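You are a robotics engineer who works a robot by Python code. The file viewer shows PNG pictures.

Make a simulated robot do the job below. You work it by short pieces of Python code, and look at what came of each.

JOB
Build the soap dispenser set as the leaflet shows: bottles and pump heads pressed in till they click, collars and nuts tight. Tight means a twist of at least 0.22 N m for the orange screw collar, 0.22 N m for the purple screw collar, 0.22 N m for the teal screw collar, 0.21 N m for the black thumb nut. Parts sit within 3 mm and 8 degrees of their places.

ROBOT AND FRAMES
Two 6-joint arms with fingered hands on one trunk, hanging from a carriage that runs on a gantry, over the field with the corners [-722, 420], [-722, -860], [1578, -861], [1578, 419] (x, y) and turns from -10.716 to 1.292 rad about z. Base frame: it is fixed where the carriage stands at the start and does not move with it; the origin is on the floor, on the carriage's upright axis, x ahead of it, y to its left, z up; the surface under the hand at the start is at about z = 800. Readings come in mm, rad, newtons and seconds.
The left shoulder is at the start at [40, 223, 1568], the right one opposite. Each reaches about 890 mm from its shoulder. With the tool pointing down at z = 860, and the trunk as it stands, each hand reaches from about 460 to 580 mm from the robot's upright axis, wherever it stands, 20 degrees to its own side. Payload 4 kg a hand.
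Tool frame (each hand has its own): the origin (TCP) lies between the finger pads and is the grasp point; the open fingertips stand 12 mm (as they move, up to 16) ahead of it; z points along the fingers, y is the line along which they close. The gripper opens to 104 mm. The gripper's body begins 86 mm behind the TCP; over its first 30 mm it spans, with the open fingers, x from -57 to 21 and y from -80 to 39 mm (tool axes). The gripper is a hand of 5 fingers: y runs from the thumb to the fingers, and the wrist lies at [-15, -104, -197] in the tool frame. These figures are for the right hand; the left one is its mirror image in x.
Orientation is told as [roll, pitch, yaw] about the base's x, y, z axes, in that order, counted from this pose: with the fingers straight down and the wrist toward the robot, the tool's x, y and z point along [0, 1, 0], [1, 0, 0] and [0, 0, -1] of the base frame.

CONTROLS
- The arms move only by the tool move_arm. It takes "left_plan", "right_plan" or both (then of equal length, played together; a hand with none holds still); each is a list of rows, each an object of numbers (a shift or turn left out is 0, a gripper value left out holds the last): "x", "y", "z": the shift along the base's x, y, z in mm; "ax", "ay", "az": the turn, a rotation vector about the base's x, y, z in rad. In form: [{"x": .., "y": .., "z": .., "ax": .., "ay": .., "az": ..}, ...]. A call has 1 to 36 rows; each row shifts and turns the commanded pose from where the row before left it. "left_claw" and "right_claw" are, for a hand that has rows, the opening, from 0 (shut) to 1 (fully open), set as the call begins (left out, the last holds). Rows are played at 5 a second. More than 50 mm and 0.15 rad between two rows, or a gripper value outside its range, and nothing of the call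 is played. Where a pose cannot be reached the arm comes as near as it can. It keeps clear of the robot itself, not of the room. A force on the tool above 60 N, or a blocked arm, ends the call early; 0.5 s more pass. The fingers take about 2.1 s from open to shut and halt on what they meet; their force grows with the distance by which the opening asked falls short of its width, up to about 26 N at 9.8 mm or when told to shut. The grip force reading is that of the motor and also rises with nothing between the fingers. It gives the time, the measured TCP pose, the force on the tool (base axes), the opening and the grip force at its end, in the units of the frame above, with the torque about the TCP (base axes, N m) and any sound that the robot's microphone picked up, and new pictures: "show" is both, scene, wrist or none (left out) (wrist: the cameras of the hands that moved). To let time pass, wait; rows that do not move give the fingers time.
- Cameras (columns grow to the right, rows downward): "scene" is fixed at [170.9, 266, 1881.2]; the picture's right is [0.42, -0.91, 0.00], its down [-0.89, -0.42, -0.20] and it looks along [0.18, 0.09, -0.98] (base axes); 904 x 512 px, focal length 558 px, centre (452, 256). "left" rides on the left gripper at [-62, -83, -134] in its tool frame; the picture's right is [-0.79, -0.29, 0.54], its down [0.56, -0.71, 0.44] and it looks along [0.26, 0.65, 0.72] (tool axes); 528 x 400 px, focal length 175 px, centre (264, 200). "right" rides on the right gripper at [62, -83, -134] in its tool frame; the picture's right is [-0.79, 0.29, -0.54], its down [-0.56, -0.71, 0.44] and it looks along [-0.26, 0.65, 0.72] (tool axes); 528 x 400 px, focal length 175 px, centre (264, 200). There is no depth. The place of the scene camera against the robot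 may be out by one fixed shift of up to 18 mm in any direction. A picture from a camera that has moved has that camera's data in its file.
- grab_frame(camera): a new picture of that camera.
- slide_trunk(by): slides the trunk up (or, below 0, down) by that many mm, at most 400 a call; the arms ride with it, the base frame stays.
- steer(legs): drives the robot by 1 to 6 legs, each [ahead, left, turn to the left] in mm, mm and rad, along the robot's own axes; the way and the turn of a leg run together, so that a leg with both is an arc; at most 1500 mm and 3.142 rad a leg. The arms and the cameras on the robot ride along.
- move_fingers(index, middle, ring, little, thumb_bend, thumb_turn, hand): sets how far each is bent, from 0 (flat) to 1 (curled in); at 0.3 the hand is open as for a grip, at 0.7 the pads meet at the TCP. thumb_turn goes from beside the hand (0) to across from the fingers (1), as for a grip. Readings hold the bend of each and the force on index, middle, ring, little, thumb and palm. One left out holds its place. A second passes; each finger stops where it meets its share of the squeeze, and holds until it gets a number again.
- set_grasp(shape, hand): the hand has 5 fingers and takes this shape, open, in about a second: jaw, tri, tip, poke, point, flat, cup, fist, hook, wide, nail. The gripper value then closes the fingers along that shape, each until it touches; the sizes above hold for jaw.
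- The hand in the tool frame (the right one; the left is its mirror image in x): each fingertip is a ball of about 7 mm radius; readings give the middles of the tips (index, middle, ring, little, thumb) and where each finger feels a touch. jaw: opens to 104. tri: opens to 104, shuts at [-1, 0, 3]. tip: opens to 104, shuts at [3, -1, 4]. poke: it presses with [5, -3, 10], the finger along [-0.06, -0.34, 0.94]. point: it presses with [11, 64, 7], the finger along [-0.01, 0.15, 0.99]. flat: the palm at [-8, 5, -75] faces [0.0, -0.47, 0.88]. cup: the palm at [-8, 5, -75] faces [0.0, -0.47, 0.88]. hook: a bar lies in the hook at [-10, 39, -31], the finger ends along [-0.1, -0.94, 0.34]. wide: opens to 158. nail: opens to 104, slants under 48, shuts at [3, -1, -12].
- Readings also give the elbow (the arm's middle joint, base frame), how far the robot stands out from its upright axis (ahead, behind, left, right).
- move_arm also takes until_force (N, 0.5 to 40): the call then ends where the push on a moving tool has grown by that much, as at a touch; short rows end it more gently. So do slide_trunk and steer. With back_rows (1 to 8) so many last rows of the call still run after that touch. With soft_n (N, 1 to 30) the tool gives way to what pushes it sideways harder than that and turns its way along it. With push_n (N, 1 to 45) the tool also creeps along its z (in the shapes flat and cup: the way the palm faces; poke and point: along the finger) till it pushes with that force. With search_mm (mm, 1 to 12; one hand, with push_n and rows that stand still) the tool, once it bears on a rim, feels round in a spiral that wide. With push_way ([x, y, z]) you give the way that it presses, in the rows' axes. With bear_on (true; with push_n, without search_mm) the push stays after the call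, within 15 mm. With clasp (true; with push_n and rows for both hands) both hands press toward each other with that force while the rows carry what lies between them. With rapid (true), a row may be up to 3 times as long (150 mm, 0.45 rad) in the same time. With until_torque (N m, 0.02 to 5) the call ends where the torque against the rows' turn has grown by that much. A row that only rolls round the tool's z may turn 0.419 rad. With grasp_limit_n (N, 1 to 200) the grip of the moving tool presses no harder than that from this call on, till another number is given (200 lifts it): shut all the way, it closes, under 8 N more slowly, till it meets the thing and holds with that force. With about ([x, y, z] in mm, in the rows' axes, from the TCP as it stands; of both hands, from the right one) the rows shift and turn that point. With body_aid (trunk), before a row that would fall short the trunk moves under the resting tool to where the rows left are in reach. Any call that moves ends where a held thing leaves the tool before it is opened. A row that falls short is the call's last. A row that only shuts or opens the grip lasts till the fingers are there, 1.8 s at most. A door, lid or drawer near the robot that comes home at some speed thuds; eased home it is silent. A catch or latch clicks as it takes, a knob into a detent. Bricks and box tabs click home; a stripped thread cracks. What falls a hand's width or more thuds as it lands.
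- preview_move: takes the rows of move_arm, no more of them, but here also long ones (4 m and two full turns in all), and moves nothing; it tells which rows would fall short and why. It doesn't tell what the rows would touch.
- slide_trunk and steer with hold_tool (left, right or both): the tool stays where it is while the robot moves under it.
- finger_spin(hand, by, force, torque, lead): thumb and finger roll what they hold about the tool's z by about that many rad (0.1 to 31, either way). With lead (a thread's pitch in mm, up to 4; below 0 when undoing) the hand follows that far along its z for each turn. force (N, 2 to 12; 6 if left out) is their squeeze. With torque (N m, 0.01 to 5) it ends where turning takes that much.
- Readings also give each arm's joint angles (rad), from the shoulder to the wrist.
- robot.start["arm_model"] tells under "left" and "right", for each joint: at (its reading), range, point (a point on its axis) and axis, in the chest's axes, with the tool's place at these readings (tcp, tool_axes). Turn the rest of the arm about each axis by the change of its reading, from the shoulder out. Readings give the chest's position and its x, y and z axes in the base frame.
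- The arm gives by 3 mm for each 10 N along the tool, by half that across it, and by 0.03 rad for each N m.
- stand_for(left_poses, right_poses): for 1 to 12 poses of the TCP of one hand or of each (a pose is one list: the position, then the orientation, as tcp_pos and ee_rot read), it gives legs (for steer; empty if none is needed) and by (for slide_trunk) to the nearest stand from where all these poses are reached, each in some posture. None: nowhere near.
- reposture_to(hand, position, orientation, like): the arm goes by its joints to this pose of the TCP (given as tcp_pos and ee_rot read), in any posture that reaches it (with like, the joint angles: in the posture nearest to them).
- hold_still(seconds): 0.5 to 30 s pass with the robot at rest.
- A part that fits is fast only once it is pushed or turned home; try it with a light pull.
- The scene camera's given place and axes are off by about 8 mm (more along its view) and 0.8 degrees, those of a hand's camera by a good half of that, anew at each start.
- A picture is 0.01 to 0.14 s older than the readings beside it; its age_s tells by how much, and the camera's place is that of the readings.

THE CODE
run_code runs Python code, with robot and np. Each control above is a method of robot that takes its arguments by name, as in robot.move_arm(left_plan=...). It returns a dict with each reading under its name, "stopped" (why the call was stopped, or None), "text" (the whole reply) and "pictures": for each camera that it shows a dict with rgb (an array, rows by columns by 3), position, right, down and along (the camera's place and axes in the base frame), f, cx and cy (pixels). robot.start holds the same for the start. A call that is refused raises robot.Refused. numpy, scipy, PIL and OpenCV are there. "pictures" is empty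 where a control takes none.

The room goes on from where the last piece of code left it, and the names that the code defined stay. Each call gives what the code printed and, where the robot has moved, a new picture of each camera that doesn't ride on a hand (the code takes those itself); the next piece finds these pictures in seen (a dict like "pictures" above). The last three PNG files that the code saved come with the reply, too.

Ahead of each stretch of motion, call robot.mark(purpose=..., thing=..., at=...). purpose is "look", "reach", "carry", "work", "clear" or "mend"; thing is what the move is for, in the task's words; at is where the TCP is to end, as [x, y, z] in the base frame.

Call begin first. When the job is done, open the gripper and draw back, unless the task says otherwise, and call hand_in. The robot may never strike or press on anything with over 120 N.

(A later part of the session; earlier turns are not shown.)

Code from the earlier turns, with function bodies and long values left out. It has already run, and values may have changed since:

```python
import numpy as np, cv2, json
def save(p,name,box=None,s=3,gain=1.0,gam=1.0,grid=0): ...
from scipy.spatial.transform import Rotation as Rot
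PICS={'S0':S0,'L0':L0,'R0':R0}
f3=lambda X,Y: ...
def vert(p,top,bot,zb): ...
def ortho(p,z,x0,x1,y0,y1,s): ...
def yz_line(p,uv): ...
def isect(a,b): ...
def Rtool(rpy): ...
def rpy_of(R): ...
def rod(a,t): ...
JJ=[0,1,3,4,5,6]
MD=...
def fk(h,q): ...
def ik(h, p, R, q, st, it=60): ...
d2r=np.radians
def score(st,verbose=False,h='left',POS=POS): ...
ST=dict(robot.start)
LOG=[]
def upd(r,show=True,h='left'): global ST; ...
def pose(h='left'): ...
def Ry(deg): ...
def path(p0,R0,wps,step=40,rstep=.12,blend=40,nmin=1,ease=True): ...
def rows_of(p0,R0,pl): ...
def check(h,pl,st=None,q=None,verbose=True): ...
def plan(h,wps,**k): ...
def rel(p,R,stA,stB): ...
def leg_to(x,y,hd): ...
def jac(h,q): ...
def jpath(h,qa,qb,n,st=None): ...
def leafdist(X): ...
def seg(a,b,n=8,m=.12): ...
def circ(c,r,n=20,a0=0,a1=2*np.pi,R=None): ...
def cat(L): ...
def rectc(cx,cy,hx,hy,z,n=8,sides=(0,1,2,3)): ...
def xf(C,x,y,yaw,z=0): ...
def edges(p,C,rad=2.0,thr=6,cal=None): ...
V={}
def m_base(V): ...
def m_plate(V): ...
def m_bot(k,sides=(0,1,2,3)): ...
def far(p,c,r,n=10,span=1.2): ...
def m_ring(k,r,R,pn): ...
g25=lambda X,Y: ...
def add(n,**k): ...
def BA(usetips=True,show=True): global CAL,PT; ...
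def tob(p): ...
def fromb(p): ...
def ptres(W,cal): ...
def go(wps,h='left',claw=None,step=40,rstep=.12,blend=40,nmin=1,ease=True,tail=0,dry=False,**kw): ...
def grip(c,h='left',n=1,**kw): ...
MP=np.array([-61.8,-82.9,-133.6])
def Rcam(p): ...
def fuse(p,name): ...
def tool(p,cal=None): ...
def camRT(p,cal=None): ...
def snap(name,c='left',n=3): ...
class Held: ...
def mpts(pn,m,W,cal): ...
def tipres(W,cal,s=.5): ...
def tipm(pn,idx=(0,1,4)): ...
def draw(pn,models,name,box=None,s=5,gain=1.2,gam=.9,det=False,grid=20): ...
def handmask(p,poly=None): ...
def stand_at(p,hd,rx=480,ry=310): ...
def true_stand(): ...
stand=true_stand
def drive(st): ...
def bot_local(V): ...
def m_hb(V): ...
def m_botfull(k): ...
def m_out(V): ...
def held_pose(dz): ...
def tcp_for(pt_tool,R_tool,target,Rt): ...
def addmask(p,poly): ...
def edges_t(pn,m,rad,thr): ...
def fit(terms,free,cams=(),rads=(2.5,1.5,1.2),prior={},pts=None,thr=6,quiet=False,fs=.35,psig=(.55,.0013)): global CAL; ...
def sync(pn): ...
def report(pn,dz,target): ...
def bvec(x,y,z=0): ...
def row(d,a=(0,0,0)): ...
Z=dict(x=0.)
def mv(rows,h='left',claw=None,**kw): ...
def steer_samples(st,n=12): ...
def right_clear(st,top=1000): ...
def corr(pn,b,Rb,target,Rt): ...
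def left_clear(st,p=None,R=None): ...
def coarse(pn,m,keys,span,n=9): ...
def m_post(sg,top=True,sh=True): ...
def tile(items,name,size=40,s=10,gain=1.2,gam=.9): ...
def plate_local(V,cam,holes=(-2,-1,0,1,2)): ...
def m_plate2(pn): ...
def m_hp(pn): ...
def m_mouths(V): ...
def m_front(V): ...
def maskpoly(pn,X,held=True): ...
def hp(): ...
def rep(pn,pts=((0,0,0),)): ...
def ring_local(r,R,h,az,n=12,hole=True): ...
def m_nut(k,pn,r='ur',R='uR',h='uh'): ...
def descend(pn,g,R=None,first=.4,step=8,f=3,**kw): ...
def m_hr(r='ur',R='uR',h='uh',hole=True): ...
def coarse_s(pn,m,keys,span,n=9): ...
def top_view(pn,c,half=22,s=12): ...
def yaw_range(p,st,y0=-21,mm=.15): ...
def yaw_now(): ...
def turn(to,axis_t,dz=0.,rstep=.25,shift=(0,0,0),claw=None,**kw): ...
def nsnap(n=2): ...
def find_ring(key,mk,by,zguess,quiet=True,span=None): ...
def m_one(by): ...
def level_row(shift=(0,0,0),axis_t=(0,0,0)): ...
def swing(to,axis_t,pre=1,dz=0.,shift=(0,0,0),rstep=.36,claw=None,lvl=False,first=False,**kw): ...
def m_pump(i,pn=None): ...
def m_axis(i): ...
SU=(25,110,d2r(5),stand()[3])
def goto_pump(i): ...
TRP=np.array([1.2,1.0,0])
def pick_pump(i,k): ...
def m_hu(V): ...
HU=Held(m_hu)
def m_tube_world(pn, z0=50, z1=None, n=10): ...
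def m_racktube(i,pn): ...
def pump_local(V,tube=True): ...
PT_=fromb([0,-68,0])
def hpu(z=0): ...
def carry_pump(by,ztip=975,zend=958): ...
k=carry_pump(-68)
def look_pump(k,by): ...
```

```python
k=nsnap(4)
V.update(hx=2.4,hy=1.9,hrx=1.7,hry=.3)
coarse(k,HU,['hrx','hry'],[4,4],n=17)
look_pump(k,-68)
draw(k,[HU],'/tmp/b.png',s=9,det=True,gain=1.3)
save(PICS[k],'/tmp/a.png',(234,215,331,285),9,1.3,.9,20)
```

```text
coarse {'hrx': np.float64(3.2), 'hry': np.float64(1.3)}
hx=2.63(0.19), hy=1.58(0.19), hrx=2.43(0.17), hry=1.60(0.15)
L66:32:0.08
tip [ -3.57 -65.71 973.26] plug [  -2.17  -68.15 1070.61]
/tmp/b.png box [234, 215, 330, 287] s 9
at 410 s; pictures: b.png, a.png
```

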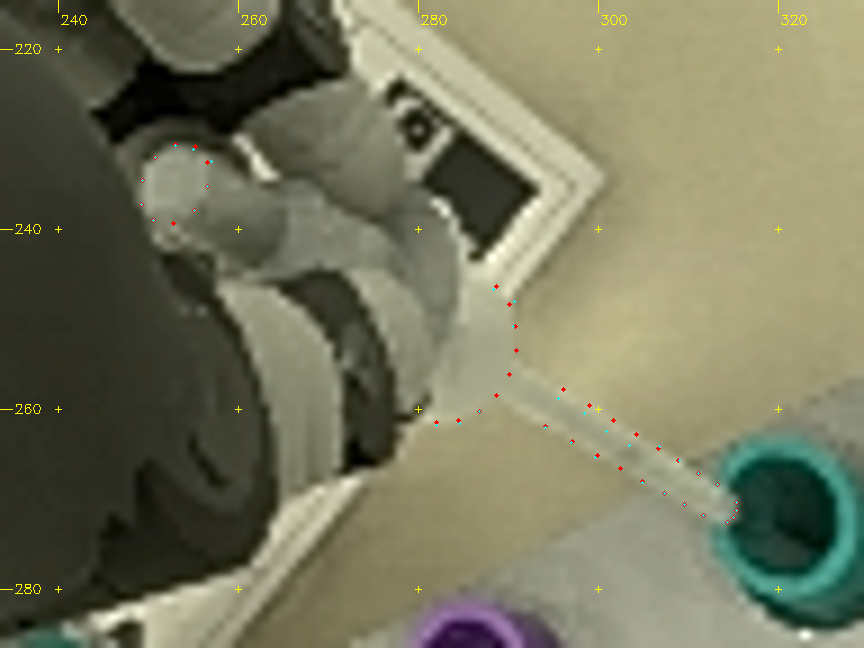

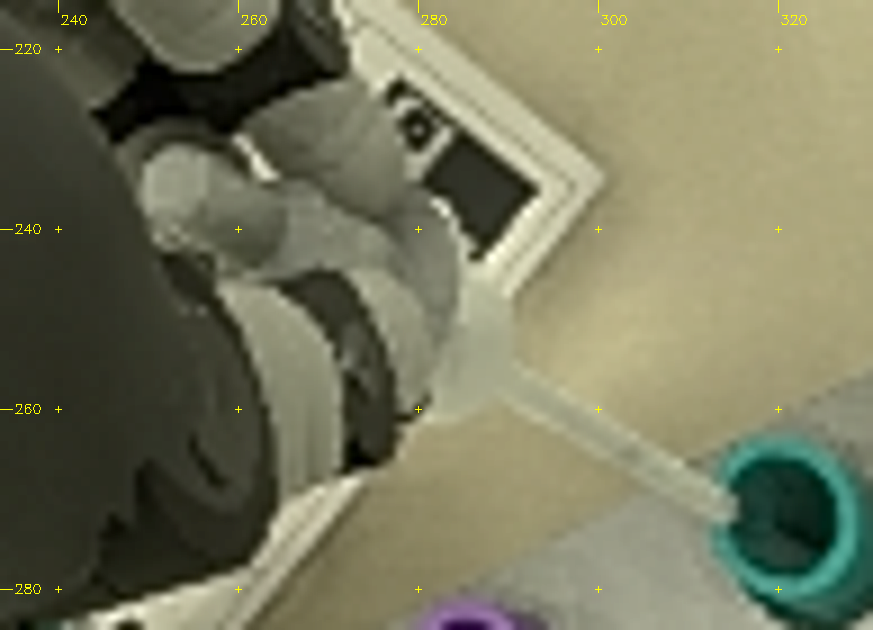

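```python
def mouth(k,by):
    V['mx'],V['my']=0.,0.
    fit([(k,m_one(by))],['mx','my'],rads=(2,1.2),prior=dict(mx=3,my=3))
    return fromb([V['mx'],by+V['my'],V['mzz']])
def lower_pump(k,by):
    M=mouth(k,by);sync(k)
    b,Rb=hpu(V['tuL']);w=[]
    for zt in(958,945.3+7-(V['tuL']-V['plz'])):
        w.append(tcp_for(b,Rb,[M[0],M[1],zt],Ry(-21)))
    go(w,step=12,blend=5,until_force=2.5)
    return nsnap(3)
k=lower_pump(k,-68)
draw(k,[HU,m_one(-68)],'/tmp/b.png',s=9,box=(234,205,330,297),gain=1.3)
save(PICS[k],'/tmp/a.png',(234,205,330,297),9,1.3,.9,20)
```

```text
mx=-1.16(0.24), my=0.26(0.25)
L66:23:0.07
t415.5 stop=None p=[505.5 -28.  989.5] rpy=[ -1.4  -2.3 -21.3] F=[-0.5, -0.3, 0.7] M=[-0.03, 0.02, -0.04] w=5.5 gf=8.6 ff=[4.5, 5.7, 0.0, 0.0, 8.0, 0.0]
   left_touch: [[-2.9, 5.2, 4.6], [6.2, 5.2, 4.6], -, -, [1.0, -5.5, 3.0]]
   left joints allow a turn about the tool's z of: [1.745, -2.094]
/tmp/b.png box [234, 205, 330, 297] s 9
at 416 s; pictures: scene, b.png, a.png
```

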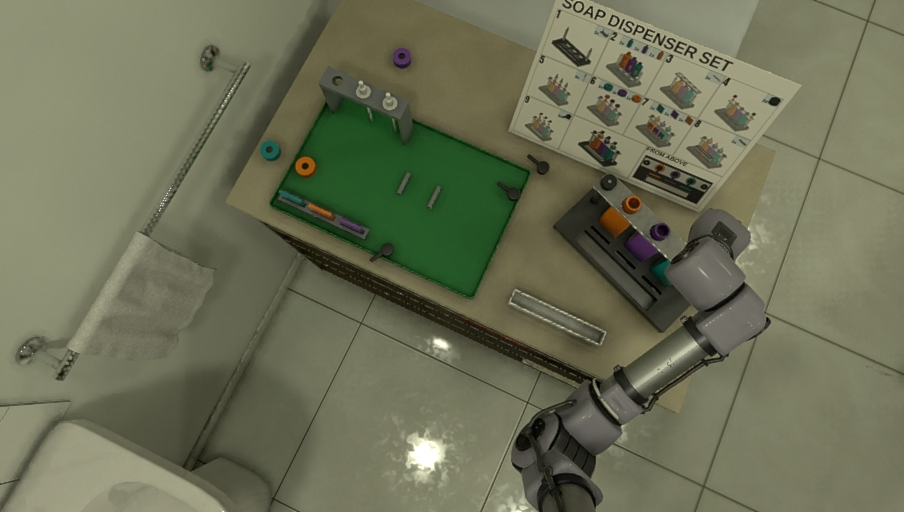

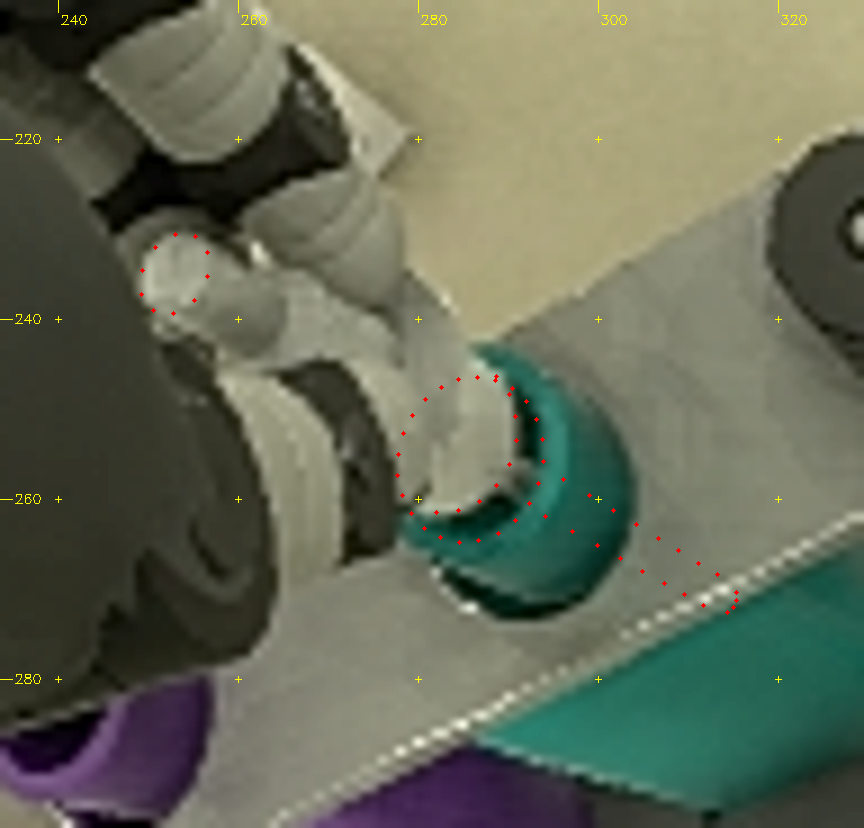

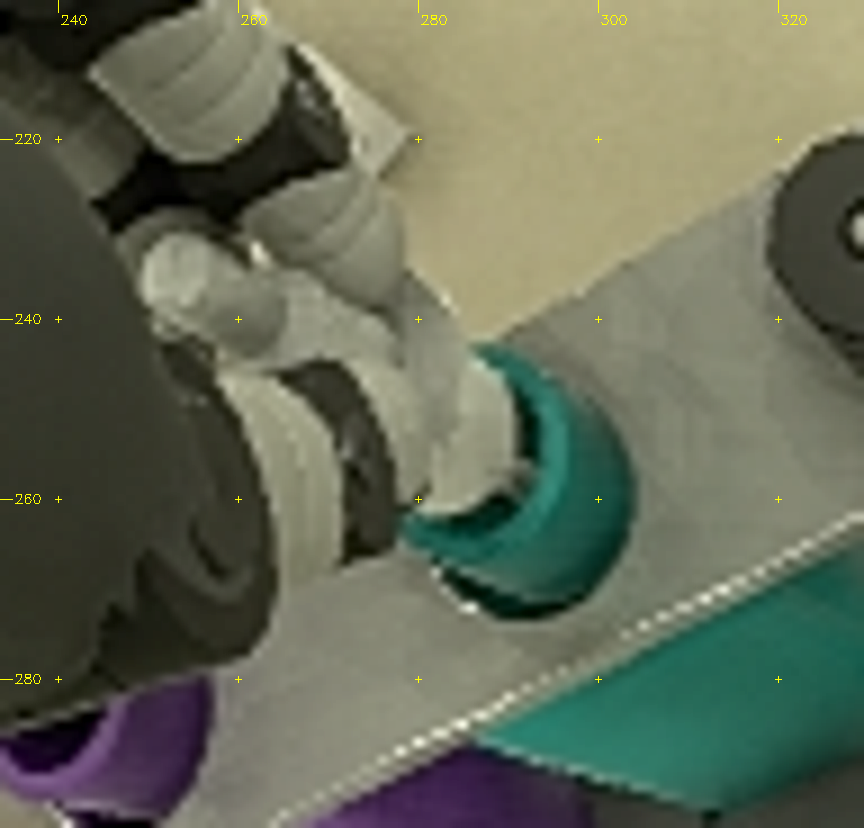

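```python
def m_mouth_arc(by,k):
    t=camRT(PICS[k])[1];c=fromb([0,by,0]);az=np.arctan2(t[1]-c[1],t[0]-c[0])-d2r(V['bw'])
    return lambda V: xf(cat([circ((V['mx'],by+V['my'],V['mzz']),V['nr'],12,az-1.25,az+1.45)]),V['bx'],V['by'],V['bw'])
HU2=Held(lambda V:(lambda C:(C[0][:19],C[1][:19]))(m_hu(V)))
def plug_offset(k,by):
    fit([(k,HU2)],['hx','hy'],prior=dict(hx=.5,hy=.5),rads=(1.5,1.2))
    fit([(k,m_mouth_arc(by,k))],['mx','my'],rads=(1.5,1.2),prior=dict(mx=1.5,my=1.5))
    M=fromb([V['mx'],by+V['my'],V['mzz']]);tp,tR=tool(PICS[k]);w=tp+tR@hpu(V['plz'])[0]
    print('plug-mouth',w-M,'axis',tR@hpu()[1][:,2]);return M-w
d=plug_offset(k,-68)
draw(k,[HU2,m_mouth_arc(-68,k)],'/tmp/b.png',s=9,box=(234,205,330,297),gain=1.3,det=True)
```

```text
hx=2.57(0.19), hy=1.52(0.18)
L67:18:0.17
mx=-0.62(0.23), my=0.07(0.29)
L67:11:0.09
plug-mouth [-0.24 -0.76  6.82] axis [ 0.  0. -1.]
/tmp/b.png box [234, 205, 330, 297] s 9
at 416 s; pictures: b.png
```

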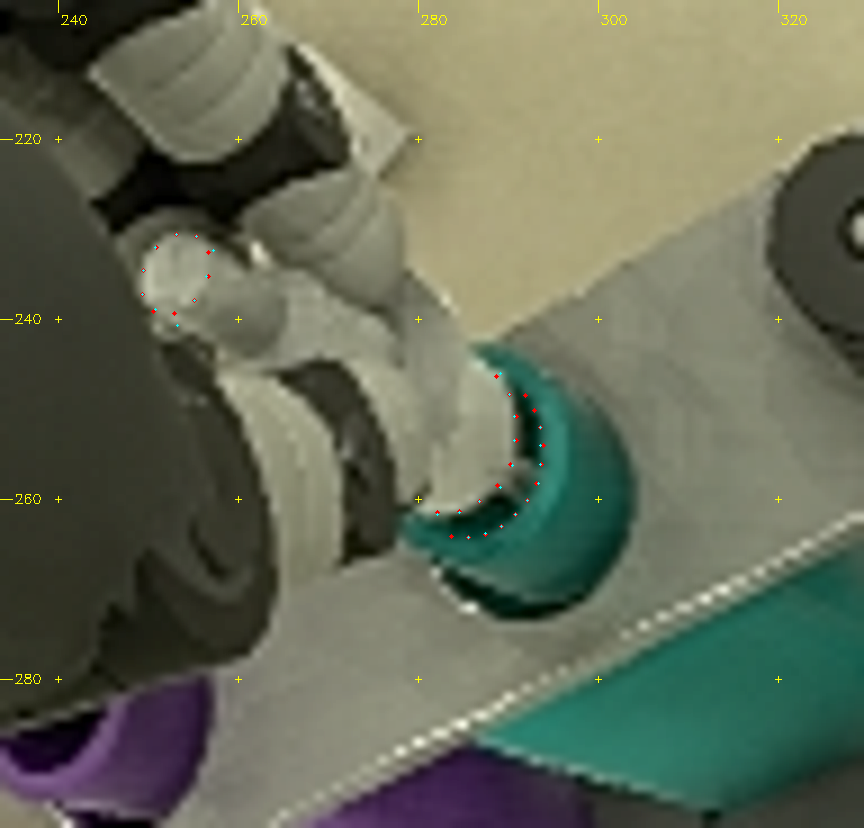

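```python
def seat_pump(d):
    # flange (2.3 thick) comes to rest on the mouth
    tot=-d[2]+V['plz']-2.3
    rows=[row([d[0],d[1],-2]),row([0,0,-3]),row([0,0,-3])];left=tot-8+2.5
    n=int(np.ceil(left/4));rows+=[row([0,0,-left/n])]*n
    return mv(rows,until_force=3)
seat_pump(d)
k=nsnap();save(PICS[k],'/tmp/a.png',(234,205,330,297),9,1.3,.9,20)
print('expected TCP z',945.3+2.3+14.3)
```

```text
t417.7 stop=None p=[505.1 -27.3 958.5] rpy=[ -1.3  -2.4 -21.4] F=[1.3, 0.6, 1.1] M=[-0.04, -0.05, 0.03] w=5.0 gf=8.3 ff=[5.0, 6.2, 0.1, 0.0, 7.3, 0.2]
   left_touch: [[-2.8, 4.8, 3.8], [6.7, 4.5, 5.2], -, -, [1.3, -5.4, 2.8]]
   left joints allow a turn about the tool's z of: [1.92, -2.269]
   heard: pop
expected TCP z 961.8999999999999
at 418 s; pictures: scene, a.png
```

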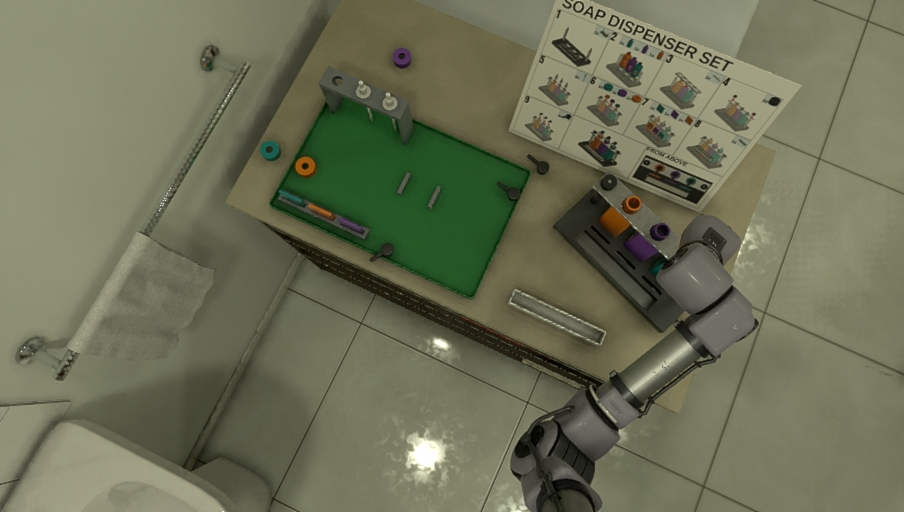

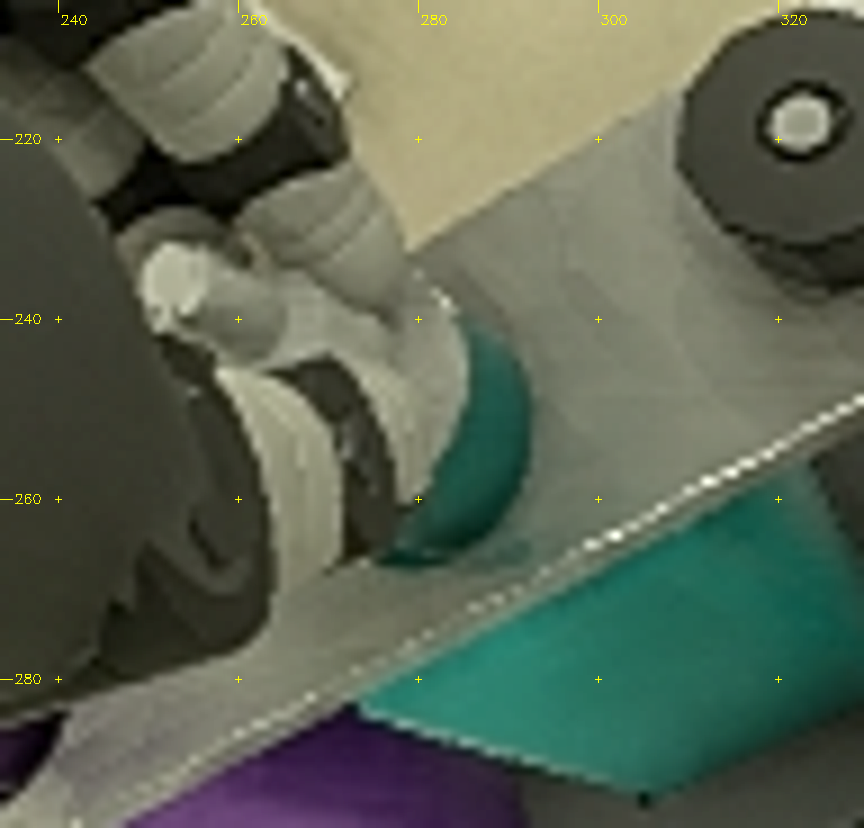

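```python
print(LOG[-1]['text'])
k=nsnap(4)
fit([(k,m_front)],[],(k,),rads=(2,1.2),thr=5)
V.update(qx=0.,qy=0.,qz=946.,qrx=0.,qry=0.)
def m_seated(by,k):
    t=camRT(PICS[k])[1];c=fromb([0,by,0]);az=np.arctan2(t[1]-c[1],t[0]-c[0])-d2r(V['bw'])
    def f(V):
        c=lambda dz:(V['qx'],by+V['qy'],V['qz']+dz)
        return xf(cat([circ(c(V['tz']-V['fz']),V['tR'],10),circ(c(-2.3),V['fR'],9,az-.5,az+1.9)]),V['bx'],V['by'],V['bw'])
    return f
m=m_seated(-68,k)
coarse(k,m,['qx','qy','qz'],[3,3,3],n=9)
fit([(k,m)],['qx','qy','qz'],rads=(1.5,1.2))
draw(k,[m,m_front],'/tmp/b.png',s=9,box=(234,205,330,297),gain=1.3,det=True)
draw(k,[m,m_front,m_mouths],'/tmp/a.png',s=3.5,box=(150,150,450,400),gain=1.3)
```

```text
time_s: 417.7
left_tcp_pos: [505.1, -27.3, 958.5]
left_ee_rot: [-0.023, -0.042, -0.373]
left_force: [1.3, 0.6, 1.1]
left_moment: [-0.04, -0.05, 0.03]
left_gripper_width: 5.0
left_finger_force: 8.3
left_shape: tri
left_bend: [0.7, 0.69, 1.0, 1.0, 0.67, 1.0]
left_finger forces: [5.0, 6.2, 0.1, 0.0, 7.3, 0.2]
left_fingertips: [[-5.6, 7.6, 4.1], [10.2, 8.1, 3.4], [27.3, -4.7, -66.1], [43.6, -7.1, -69.9], [0.1, -12.2, 2.8]]
left_touch: [[-2.8, 4.8, 3.8], [6.7, 4.5, 5.2], -, -, [1.3, -5.4, 2.8]]
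left_joint angles: [0.159, 0.271, 0.0, 1.784, 0.267, -1.244, 0.063]
left_elbow: [104.5, 87.0, 1070.1]
right_tcp_pos: [135.8, -696.3, 995.6]
right_ee_rot: [-0.483, -0.61, -0.709]
right_force: [0.3, 0.4, -0.4]
right_moment: [-0.03, 0.01, -0.01]
right_gripper_width: 103.8
right_finger_force: 0.1
right_shape: jaw
right_bend: [0.3, 0.3, 0.3, 0.3, 0.3, 0.98]
right_finger forces: [0.0, 0.1, 0.0, 0.1, 0.0, 0.0]
right_fingertips: [[10.3, 58.0, 3.2], [-10.4, 58.0, 5.0], [-31.0, 59.1, 0.0], [-55.1, 55.2, -17.9], [-0.1, -59.6, 2.2]]
right_joint angles: [-0.304, 0.428, 0.0, 2.203, 2.423, 1.107, -2.423]
right_elbow: [-275.5, -491.6, 1080.0]
left joints allow a turn about the tool's z of: [1.92, -2.269]
trunk travel left (down, up): [-564.0, 236.0]
robot x, y, heading: [-125.3, -159.2, -0.366]
stands out: [585.0, 94.0, 412.0, 463.0]
chest position: [-122.5, -159.2, 1390.0]
chest axes: [[0.9335, -0.3585, 0.0001], [0.3585, 0.9335, 0.0002], [-0.0002, -0.0001, 1.0]]
heard: pop
L69 [-1.11 -0.84 -0.04] [-0.04  0.05  0.05] sd [0.21 0.2  0.32]
L69:81:0.19
coarse {'qx': np.float64(-2.2), 'qy': np.float64(-1.5), 'qz': np.float64(944.5)}
qx=-1.13(0.79), qy=-1.03(0.55), qz=943.55(1.20)
L69:16:0.14
/tmp/b.png box [234, 205, 330, 297] s 9
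/tmp/a.png box [150, 150, 450, 400] s 3.5
at 418 s; pictures: b.png, a.png
```

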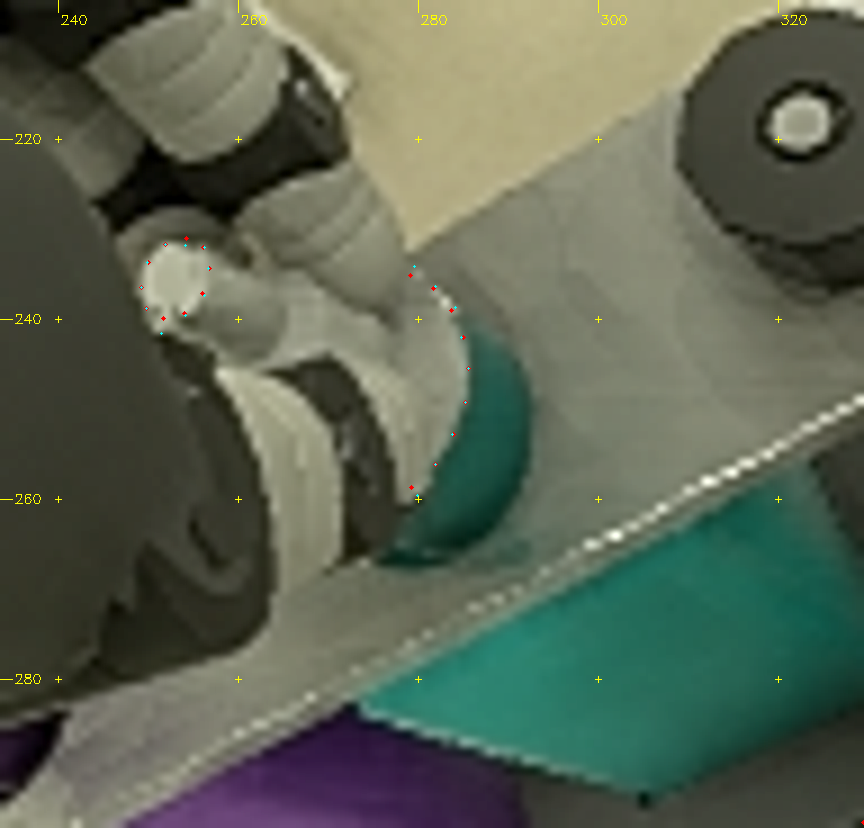

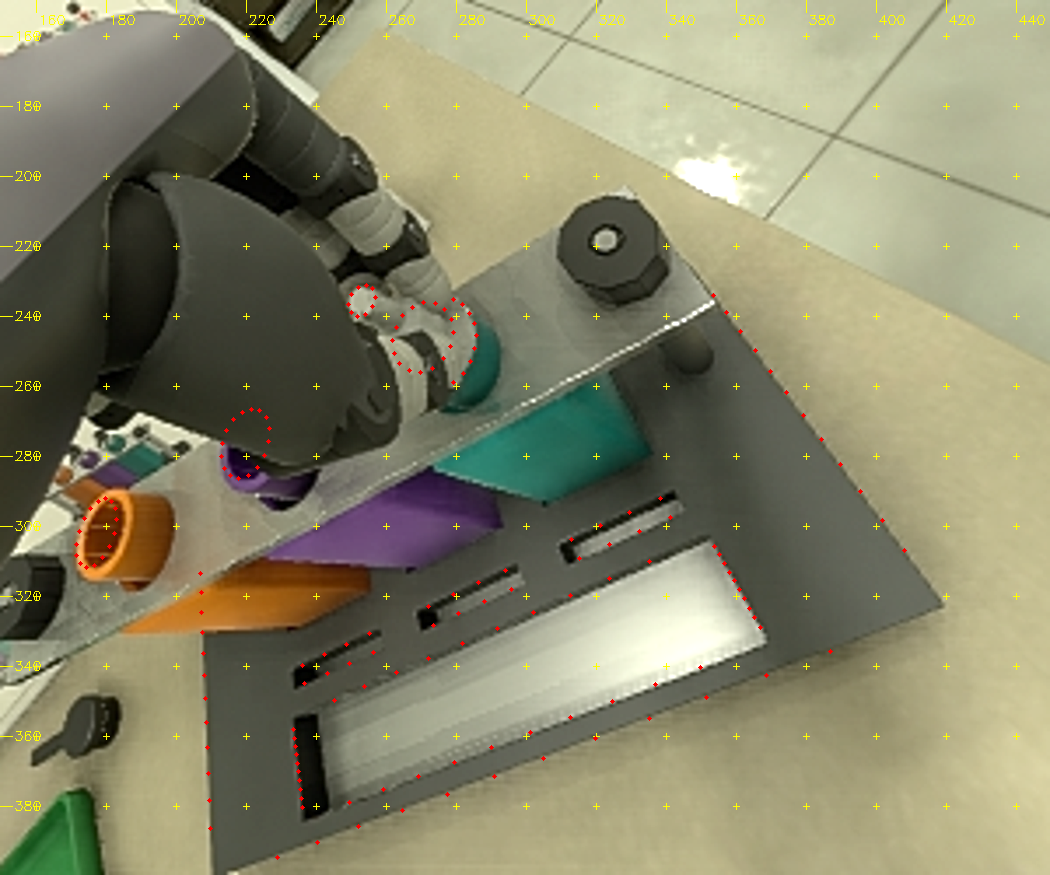

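```python
for kk in['L66','L67']: fit([(kk,m_front)],[],(kk,),rads=(2,1.2),thr=5)
def m_neck(by,k,arc=None):
    t=camRT(PICS[k])[1];c=fromb([0,by,0]);az=np.arctan2(t[1]-c[1],t[0]-c[0])-d2r(V['bw'])
    def f(V):
        c=(V['mx'],by+V['my'],V['mzz'])
        if arc: L=[circ(c,V['nr'],12,az-1.25,az+1.45)]
        else: L=[circ(c,V['nr'],20),circ(c,V['nR'],10,az+np.pi-1.4,az+np.pi+1.6)]
        return xf(cat(L),V['bx'],V['by'],V['bw'])
    return f
snap('S17','scene',4)
for by,ks in[(68,['L66','L67','L69','S16']),(0,['L66','L67','S16']),(-68,['L66','S16','L67'])]:
    V.update(mx=0.,my=0.,mzz=944.)
    fit([(kk,m_neck(by,kk,arc=(by==-68 and kk=='L67'))) for kk in ks],['mx','my','mzz'],rads=(2,1.2))
    tile([(kk,[m_neck(by,kk)],fromb([0,by,940])) for kk in ks[:3]],'/tmp/n%d.png'%by,size=40,s=9)
V.update(mx=0.,my=0.,mzz=945.3)
```

```text
L66 [ 0.49 -0.64  0.11] [-0.06 -0.04  0.  ] sd [0.32 0.33 0.42]
L66:98:0.08
L67 [-0.86 -0.43 -0.1 ] [-0.04  0.05  0.03] sd [0.24 0.23 0.34]
L67:79:0.19
mx=0.64(0.22), my=1.12(0.32), mzz=941.83(0.31)
L67:21:0.18 L69:28:0.28 S16:20:0.19
mx=1.52(3.79), my=1.17(0.72), mzz=941.23(8.21)
S16:21:0.10
mx=0.94(0.40), my=0.74(0.23), mzz=940.76(0.90)
L66:20:0.23 S16:22:0.50 L67:11:0.29
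at 418 s; pictures: n0.png, t.png, n-68.png
```

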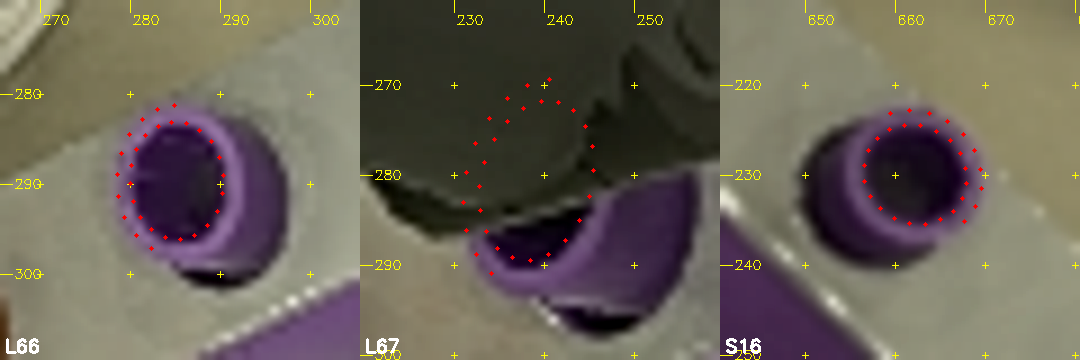

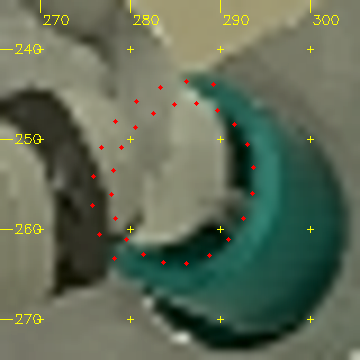

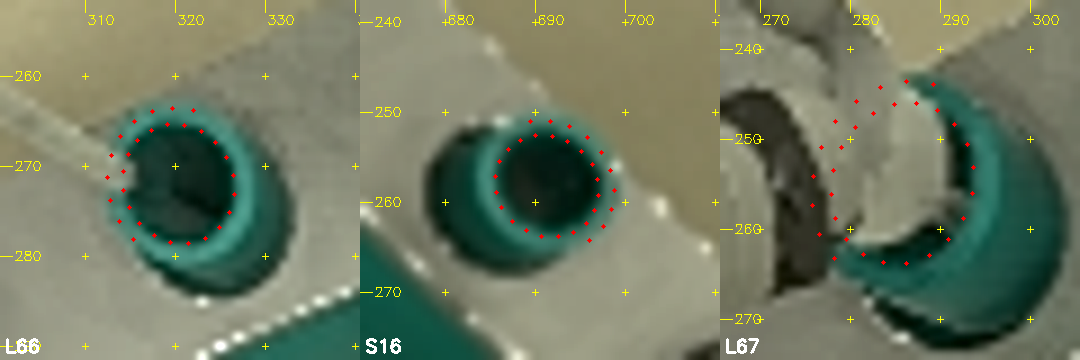

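```python
V['mz']=V['mzz']=941.6
robot.mark(purpose='mend',thing='teal bottle',at=[507,-26,956])
s_=bvec(1.6,1.6)
mv([row(s_),Z,Z,Z])
mv([Z]*7,push_n=18,push_way=[0,0,-1])
k=nsnap();save(PICS[k],'/tmp/a.png',(234,205,330,297),9,1.3,.9,20)
```

```text
t418.5 stop=None p=[505.2 -26.8 958.9] rpy=[ -1.3  -2.4 -21.1] F=[0.3, -0.2, -0.4] M=[0.02, -0.01, 0.01] w=5.0 gf=8.1 ff=[5.1, 5.0, 0.1, 0.0, 7.6, 0.1]
   left_mean force: [-0.01, 0.11, 0.15]
   left_touch: [[-3.5, 3.7, 3.9], [7.2, 4.6, 4.7], -, -, [1.5, -6.3, 2.0]]
   right_mean force: [0.12, -0.17, 0.01]
   left joints allow a turn about the tool's z of: [1.92, -2.269]
t420.1 stop=None p=[510.3 -26.2 955.6] rpy=[ -1.1  -2.8 -21.3] F=[-4.0, 0.7, 17.8] M=[0.06, 0.1, 0.0] w=5.8 gf=11.4 ff=[7.2, 7.6, 0.0, 0.1, 19.1, 0.1]
   left_mean force: [-3.16, -0.11, 14.14]
   left_touch: [[-3.3, 3.6, 3.6], [7.2, 3.6, 5.2], -, -, [1.5, -9.7, 5.2]]
   right_mean force: [0.08, 0.15, 0.15]
   left joints allow a turn about the tool's z of: [2.793, -2.443]
   heard: snap
at 420 s; pictures: scene, a.png
```

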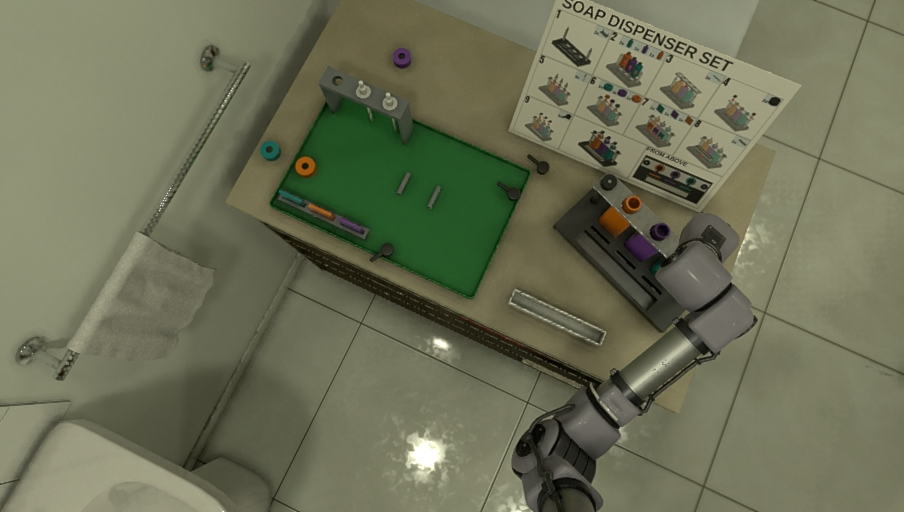

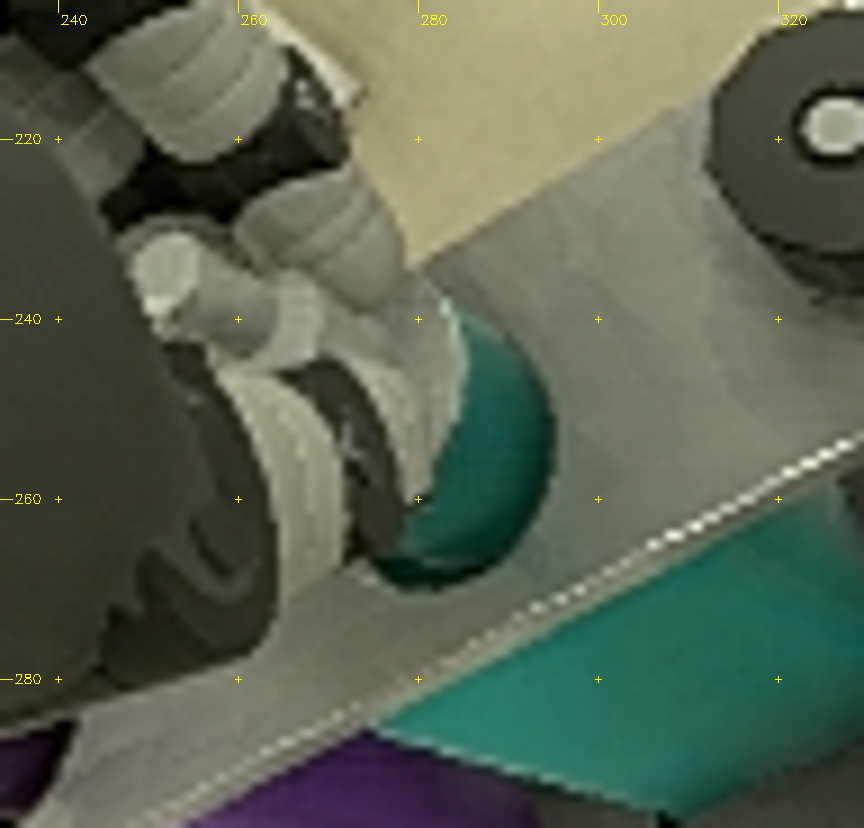

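```python
mv([row([0,0,2.5]),row([0,0,2.5]),row([0,0,2.0]),Z,Z])
```

```text
t421.2 stop=None p=[508.  -25.7 956. ] rpy=[ -1.3  -2.7 -21.3] F=[0.5, 0.0, 5.0] M=[-0.01, -0.01, 0.01] w=5.4 gf=12.6 ff=[7.6, 8.3, 0.1, 0.1, 11.4, 0.1]
   left_mean force: [0.92, -0.39, 4.58]
   left_touch: [[-2.7, 3.8, 3.2], [7.4, 3.8, 4.4], -, -, [0.2, -7.4, 2.7]]
   right_mean force: [0.5, 0.48, 0.12]
   left joints allow a turn about the tool's z of: [1.92, -2.269]
at 421 s; pictures: scene
```

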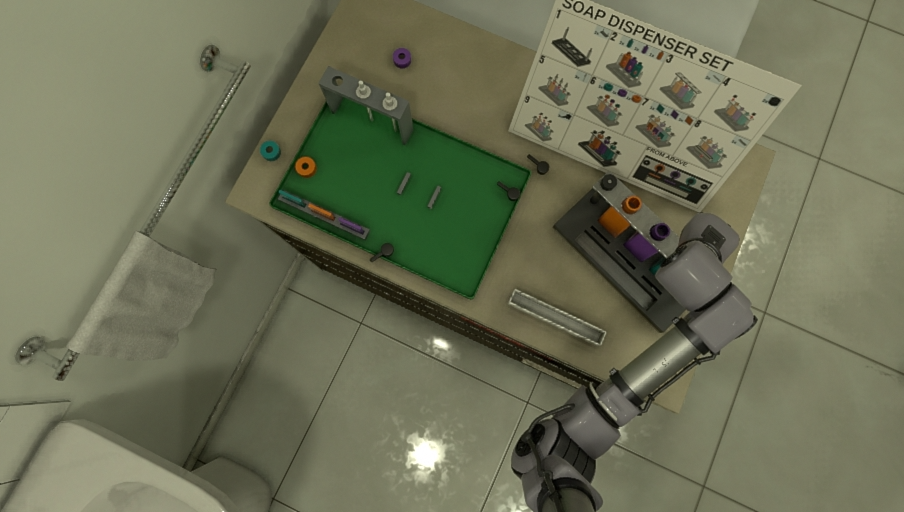

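```python
robot.mark(purpose='clear',thing='pump with dip tube',at=[509,-26,1000])
mv([row([1.0,0,2.2]),Z,Z,row([0,0,8]),row([0,0,16]),row([0,0,16])],claw=.30)
k=nsnap();save(PICS[k],'/tmp/a.png',(224,195,350,310),7,1.3,.9,20)
def goto_pump(i):
    c=np.array([V['ux'],V['u%dy'%i],0])
    robot.mark(purpose='reach',thing='pump with dip tube',at=[c[0],c[1],944])
    p0,_=pose()
    p1,R1=rel((c[0]-45,c[1]-15,1012),Ry(5),SU,stand())
    assert left_clear(SU,p1,R1)>50
    go([((p0[0],p0[1],1012),None),(p1,R1)],step=40,blend=10,claw=.30)
    drive(SU);snap('S15','scene',3)
    g=c-Ry(5)@TRP
    go([((g[0],g[1],1000),Ry(5)),((g[0],g[1],982),None)],step=25,blend=12)
    k=nsnap()
    fit([(k,m_pump(j)) for j in range(1,i+1)],[],(k,),rads=(2.5,1.2),thr=6)
    return k,g
assert 'pop' not in str(LOG[-1].get('heard',''))+LOG[-1]['text']
k,g=goto_pump(2)
draw(k,[m_pump(1),m_pump(2)],'/tmp/b.png',s=6,box=(224,195,370,310))
```

```text
t422.9 stop=None p=[507.5 -26.2 995.6] rpy=[ -1.4  -2.4 -21.3] F=[0.1, 0.3, -0.7] M=[0.03, 0.01, 0.0] w=31.6 gf=0.0 ff=[0.0, 0.0, 0.1, 0.1, 0.0, 0.1]
   left joints allow a turn about the tool's z of: [1.745, -2.094]
left: leaflet 137 way [[533.0, 87.0], [546.0, 184.0], [552.0, 282.0], [549.0, 379.0], [538.0, 477.0], [519.0, 573.0]] [ 507.  620. 1011.]
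t424.3 stop=None p=[ 534.3   88.8 1009.4] rpy=[ -0.1  -0.2 -20.8] F=[-0.2, 0.0, -0.3] M=[0.0, 0.02, -0.01] w=31.6 gf=0.1 ff=[0.1, 0.0, 0.1, 0.0, 0.1, 0.0]
   left joints allow a turn about the tool's z of: [1.571, -2.094]
t426.6 stop=None p=[ 520.9  613.1 1009.4] rpy=[-0.2 -0.2  4.3] F=[0.3, -0.1, -0.2] M=[0.0, 0.02, -0.01] w=31.6 gf=0.1 ff=[0.1, 0.0, 0.1, 0.0, 0.1, 0.1]
   stand [  32.2   110.      0.07 1391.2 ] wanted [  25.    110.      0.09 1391.4 ]
t428.0 stop=None p=[550.8 635.1 985. ] rpy=[0.  0.  5.3] F=[0.4, -0.5, -1.0] M=[0.01, 0.03, 0.0] w=31.6 gf=0.1 ff=[0.0, 0.1, 0.0, 0.0, 0.0, 0.0]
   left joints allow a turn about the tool's z of: [1.396, -2.443]
L72 [-0.49 -0.16 -0.43] [ 0.    0.01 -0.  ] sd [0.19 0.13 0.39]
L72:36:0.09 L72:35:0.17
/tmp/b.png box [224, 195, 370, 310] s 6
at 428 s; pictures: scene, a.png, b.png
```

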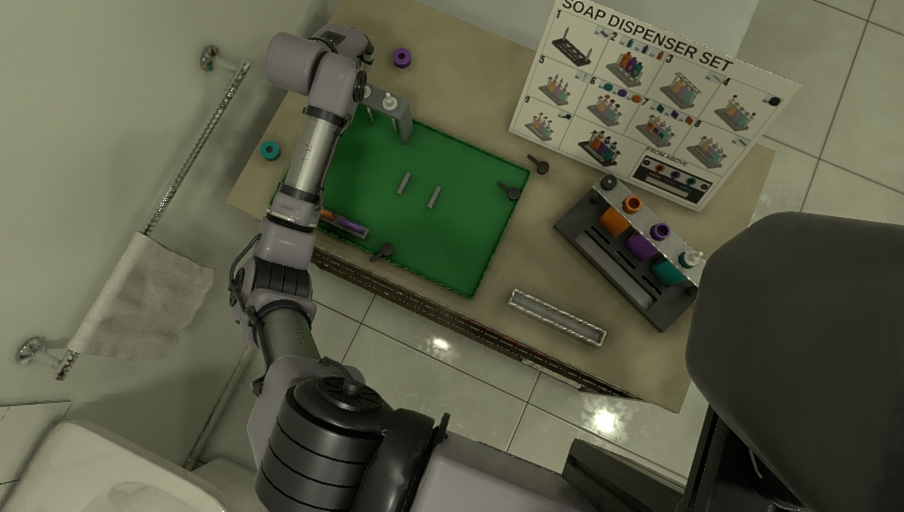

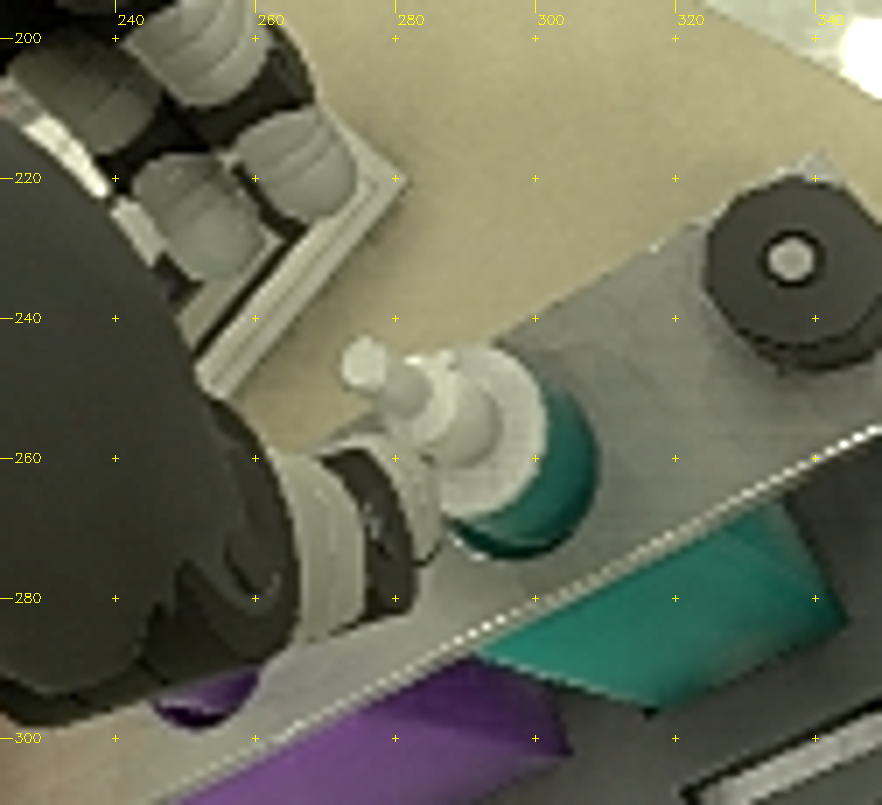

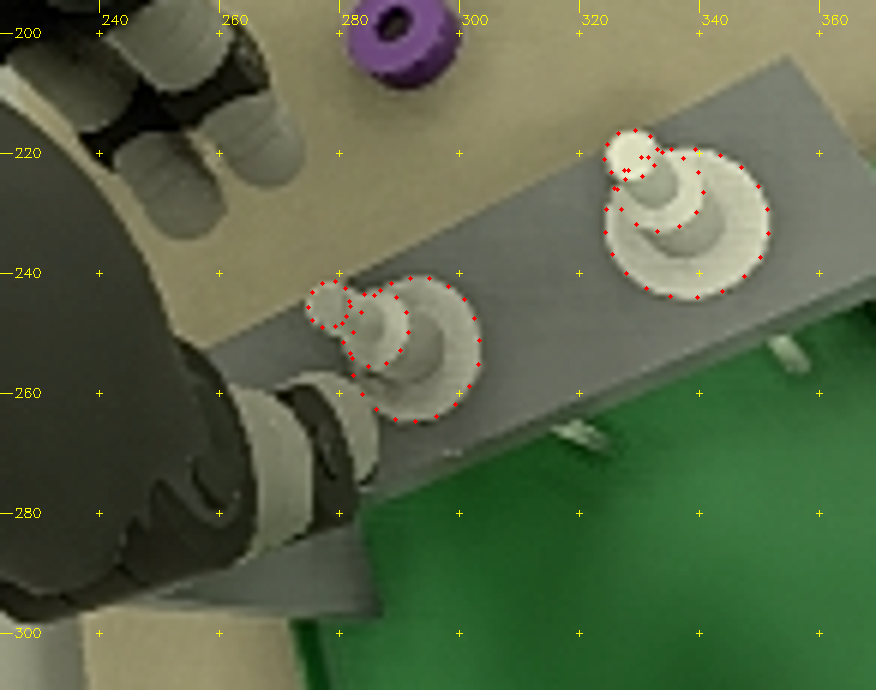

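```python
TRP=np.array([2.2,1.7,0.])
def pick_pump(i,k):
    c=np.array([V['ux'],V['u%dy'%i],0]);g=c-Ry(5)@TRP;g[2]=944.3
    descend(k,g,Ry(5),first=.35,step=9)
    assert LOG[-1]['stopped'] is None
    grip(0,n=4,grasp_limit_n=12)
    robot.mark(purpose='carry',thing='pump with dip tube',at=[g[0],g[1],1085])
    p0,_=pose()
    go([(p0+[0,0,30],None)],step=8,ease=False,until_force=6)
    assert LOG[-1]['stopped'] is None
def carry_pump(by,ztip=975):
    P_=fromb([0.7,by+1,0]);st=stand_at(P_,-21,540,350)
    V.update(hx=2.4,hy=1.8,hrx=1.5,hry=.5)
    b,Rb=hpu(V['tuL']);tg,Rg=tcp_for(b,Rb,[P_[0],P_[1],ztip],Ry(-21))
    robot.mark(purpose='carry',thing='pump with dip tube',at=[P_[0],P_[1],959])
    p0,_=pose();p1,R1=rel(tg,Rg,st,stand());assert left_clear(st,p1,R1)>50
    go([((p0[0],p0[1],1090),None),((p0[0]-30,p0[1]-8,p1[2]),None),(p1,R1)],step=30,blend=[10,20])
    drive(st)
    k=nsnap(4);return k
pick_pump(2,k)
k=carry_pump(0)
coarse(k,HU,['hrx','hry'],[4,4],n=17)
look_pump(k,0)
draw(k,[HU,m_mouths],'/tmp/b.png',s=9,det=True,gain=1.3,box=(234,215,340,295))
```

```text
t430.2 stop=None p=[551.  631.1 940.4] rpy=[ 0.1 -0.1  4.7] F=[-1.0, 0.1, 0.1] M=[0.06, 0.01, 0.03] w=31.6 gf=0.1 ff=[0.0, 0.0, 0.1, 0.0, 0.0, 0.0]
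   left joints allow a turn about the tool's z of: [1.222, -2.269]
t432.7 stop=None p=[550.9 631.1 940.9] rpy=[ 0.1 -0.1  4.7] F=[0.0, 0.0, 1.0] M=[0.03, -0.01, -0.01] w=4.8 gf=10.1 ff=[3.8, 5.1, 0.1, 0.0, 8.4, 0.0]
   left_mean force: [-0.06, 0.12, 0.28]
   left_touch: [[-1.7, 4.2, 4.5], [7.1, 6.9, 4.2], -, -, [0.6, -4.5, 3.0]]
   right_mean force: [0.01, 0.0, 0.1]
   left joints allow a turn about the tool's z of: [1.222, -2.269]
   tips [[-6.4, 7.1, 3.8], [9.7, 11.3, 4.0], [26.9, -5.8, -65.3], [42.1, -8.5, -68.5], [-0.4, -11.2, 3.1]]
t434.3 stop=None p=[548.7 631.5 972.3] rpy=[0.1 0.  4.7] F=[-2.0, 0.6, 0.1] M=[-0.01, 0.05, 0.02] w=4.8 gf=11.9 ff=[5.3, 6.5, 0.0, 0.0, 11.1, 0.1]
   left_touch: [[-2.8, 3.5, 3.6], [6.4, 6.8, 3.9], -, -, [0.6, -5.9, 3.4]]
   left joints allow a turn about the tool's z of: [1.396, -2.443]
left: leaflet 179 way [[544.0, 495.0], [557.0, 412.0], [563.0, 328.0], [562.0, 244.0], [555.0, 161.0], [541.0, 78.0]] [ 531.   37. 1110.]
t437.0 stop=None p=[ 547.   495.1 1110. ] rpy=[-0.6 -1.3  4. ] F=[-0.5, 0.2, 0.1] M=[0.02, 0.03, 0.02] w=4.8 gf=12.6 ff=[5.9, 7.3, 0.1, 0.0, 10.9, 0.0]
   left_touch: [[-1.9, 4.6, 4.3], [6.1, 6.8, 3.8], -, -, [1.3, -4.7, 3.0]]
   left joints allow a turn about the tool's z of: [1.396, -1.571]
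t439.1 stop=None p=[ 533.6   35.5 1109.8] rpy=[ -0.6  -1.4 -20.7] F=[-0.2, -0.7, -0.3] M=[0.04, -0.01, -0.04] w=4.9 gf=11.8 ff=[6.5, 7.0, 0.0, 0.1, 10.5, 0.0]
   left_touch: [[-2.2, 3.7, 3.3], [7.4, 7.3, 3.0], -, -, [0.6, -5.1, 2.9]]
   stand [ -96.    -98.8    -0.36 1390.7 ] wanted [ -95.84  -94.6    -0.37 1391.2 ]
coarse {'hrx': np.float64(1.5), 'hry': np.float64(1.0)}
hx=2.49(0.27), hy=1.57(0.31), hrx=1.79(0.24), hry=0.48(0.21)
L73:30:0.26
tip [  1.89   0.32 974.41] plug [   2.69    0.56 1071.8 ]
/tmp/b.png box [234, 215, 340, 295] s 9
at 439 s; pictures: scene, b.png
```

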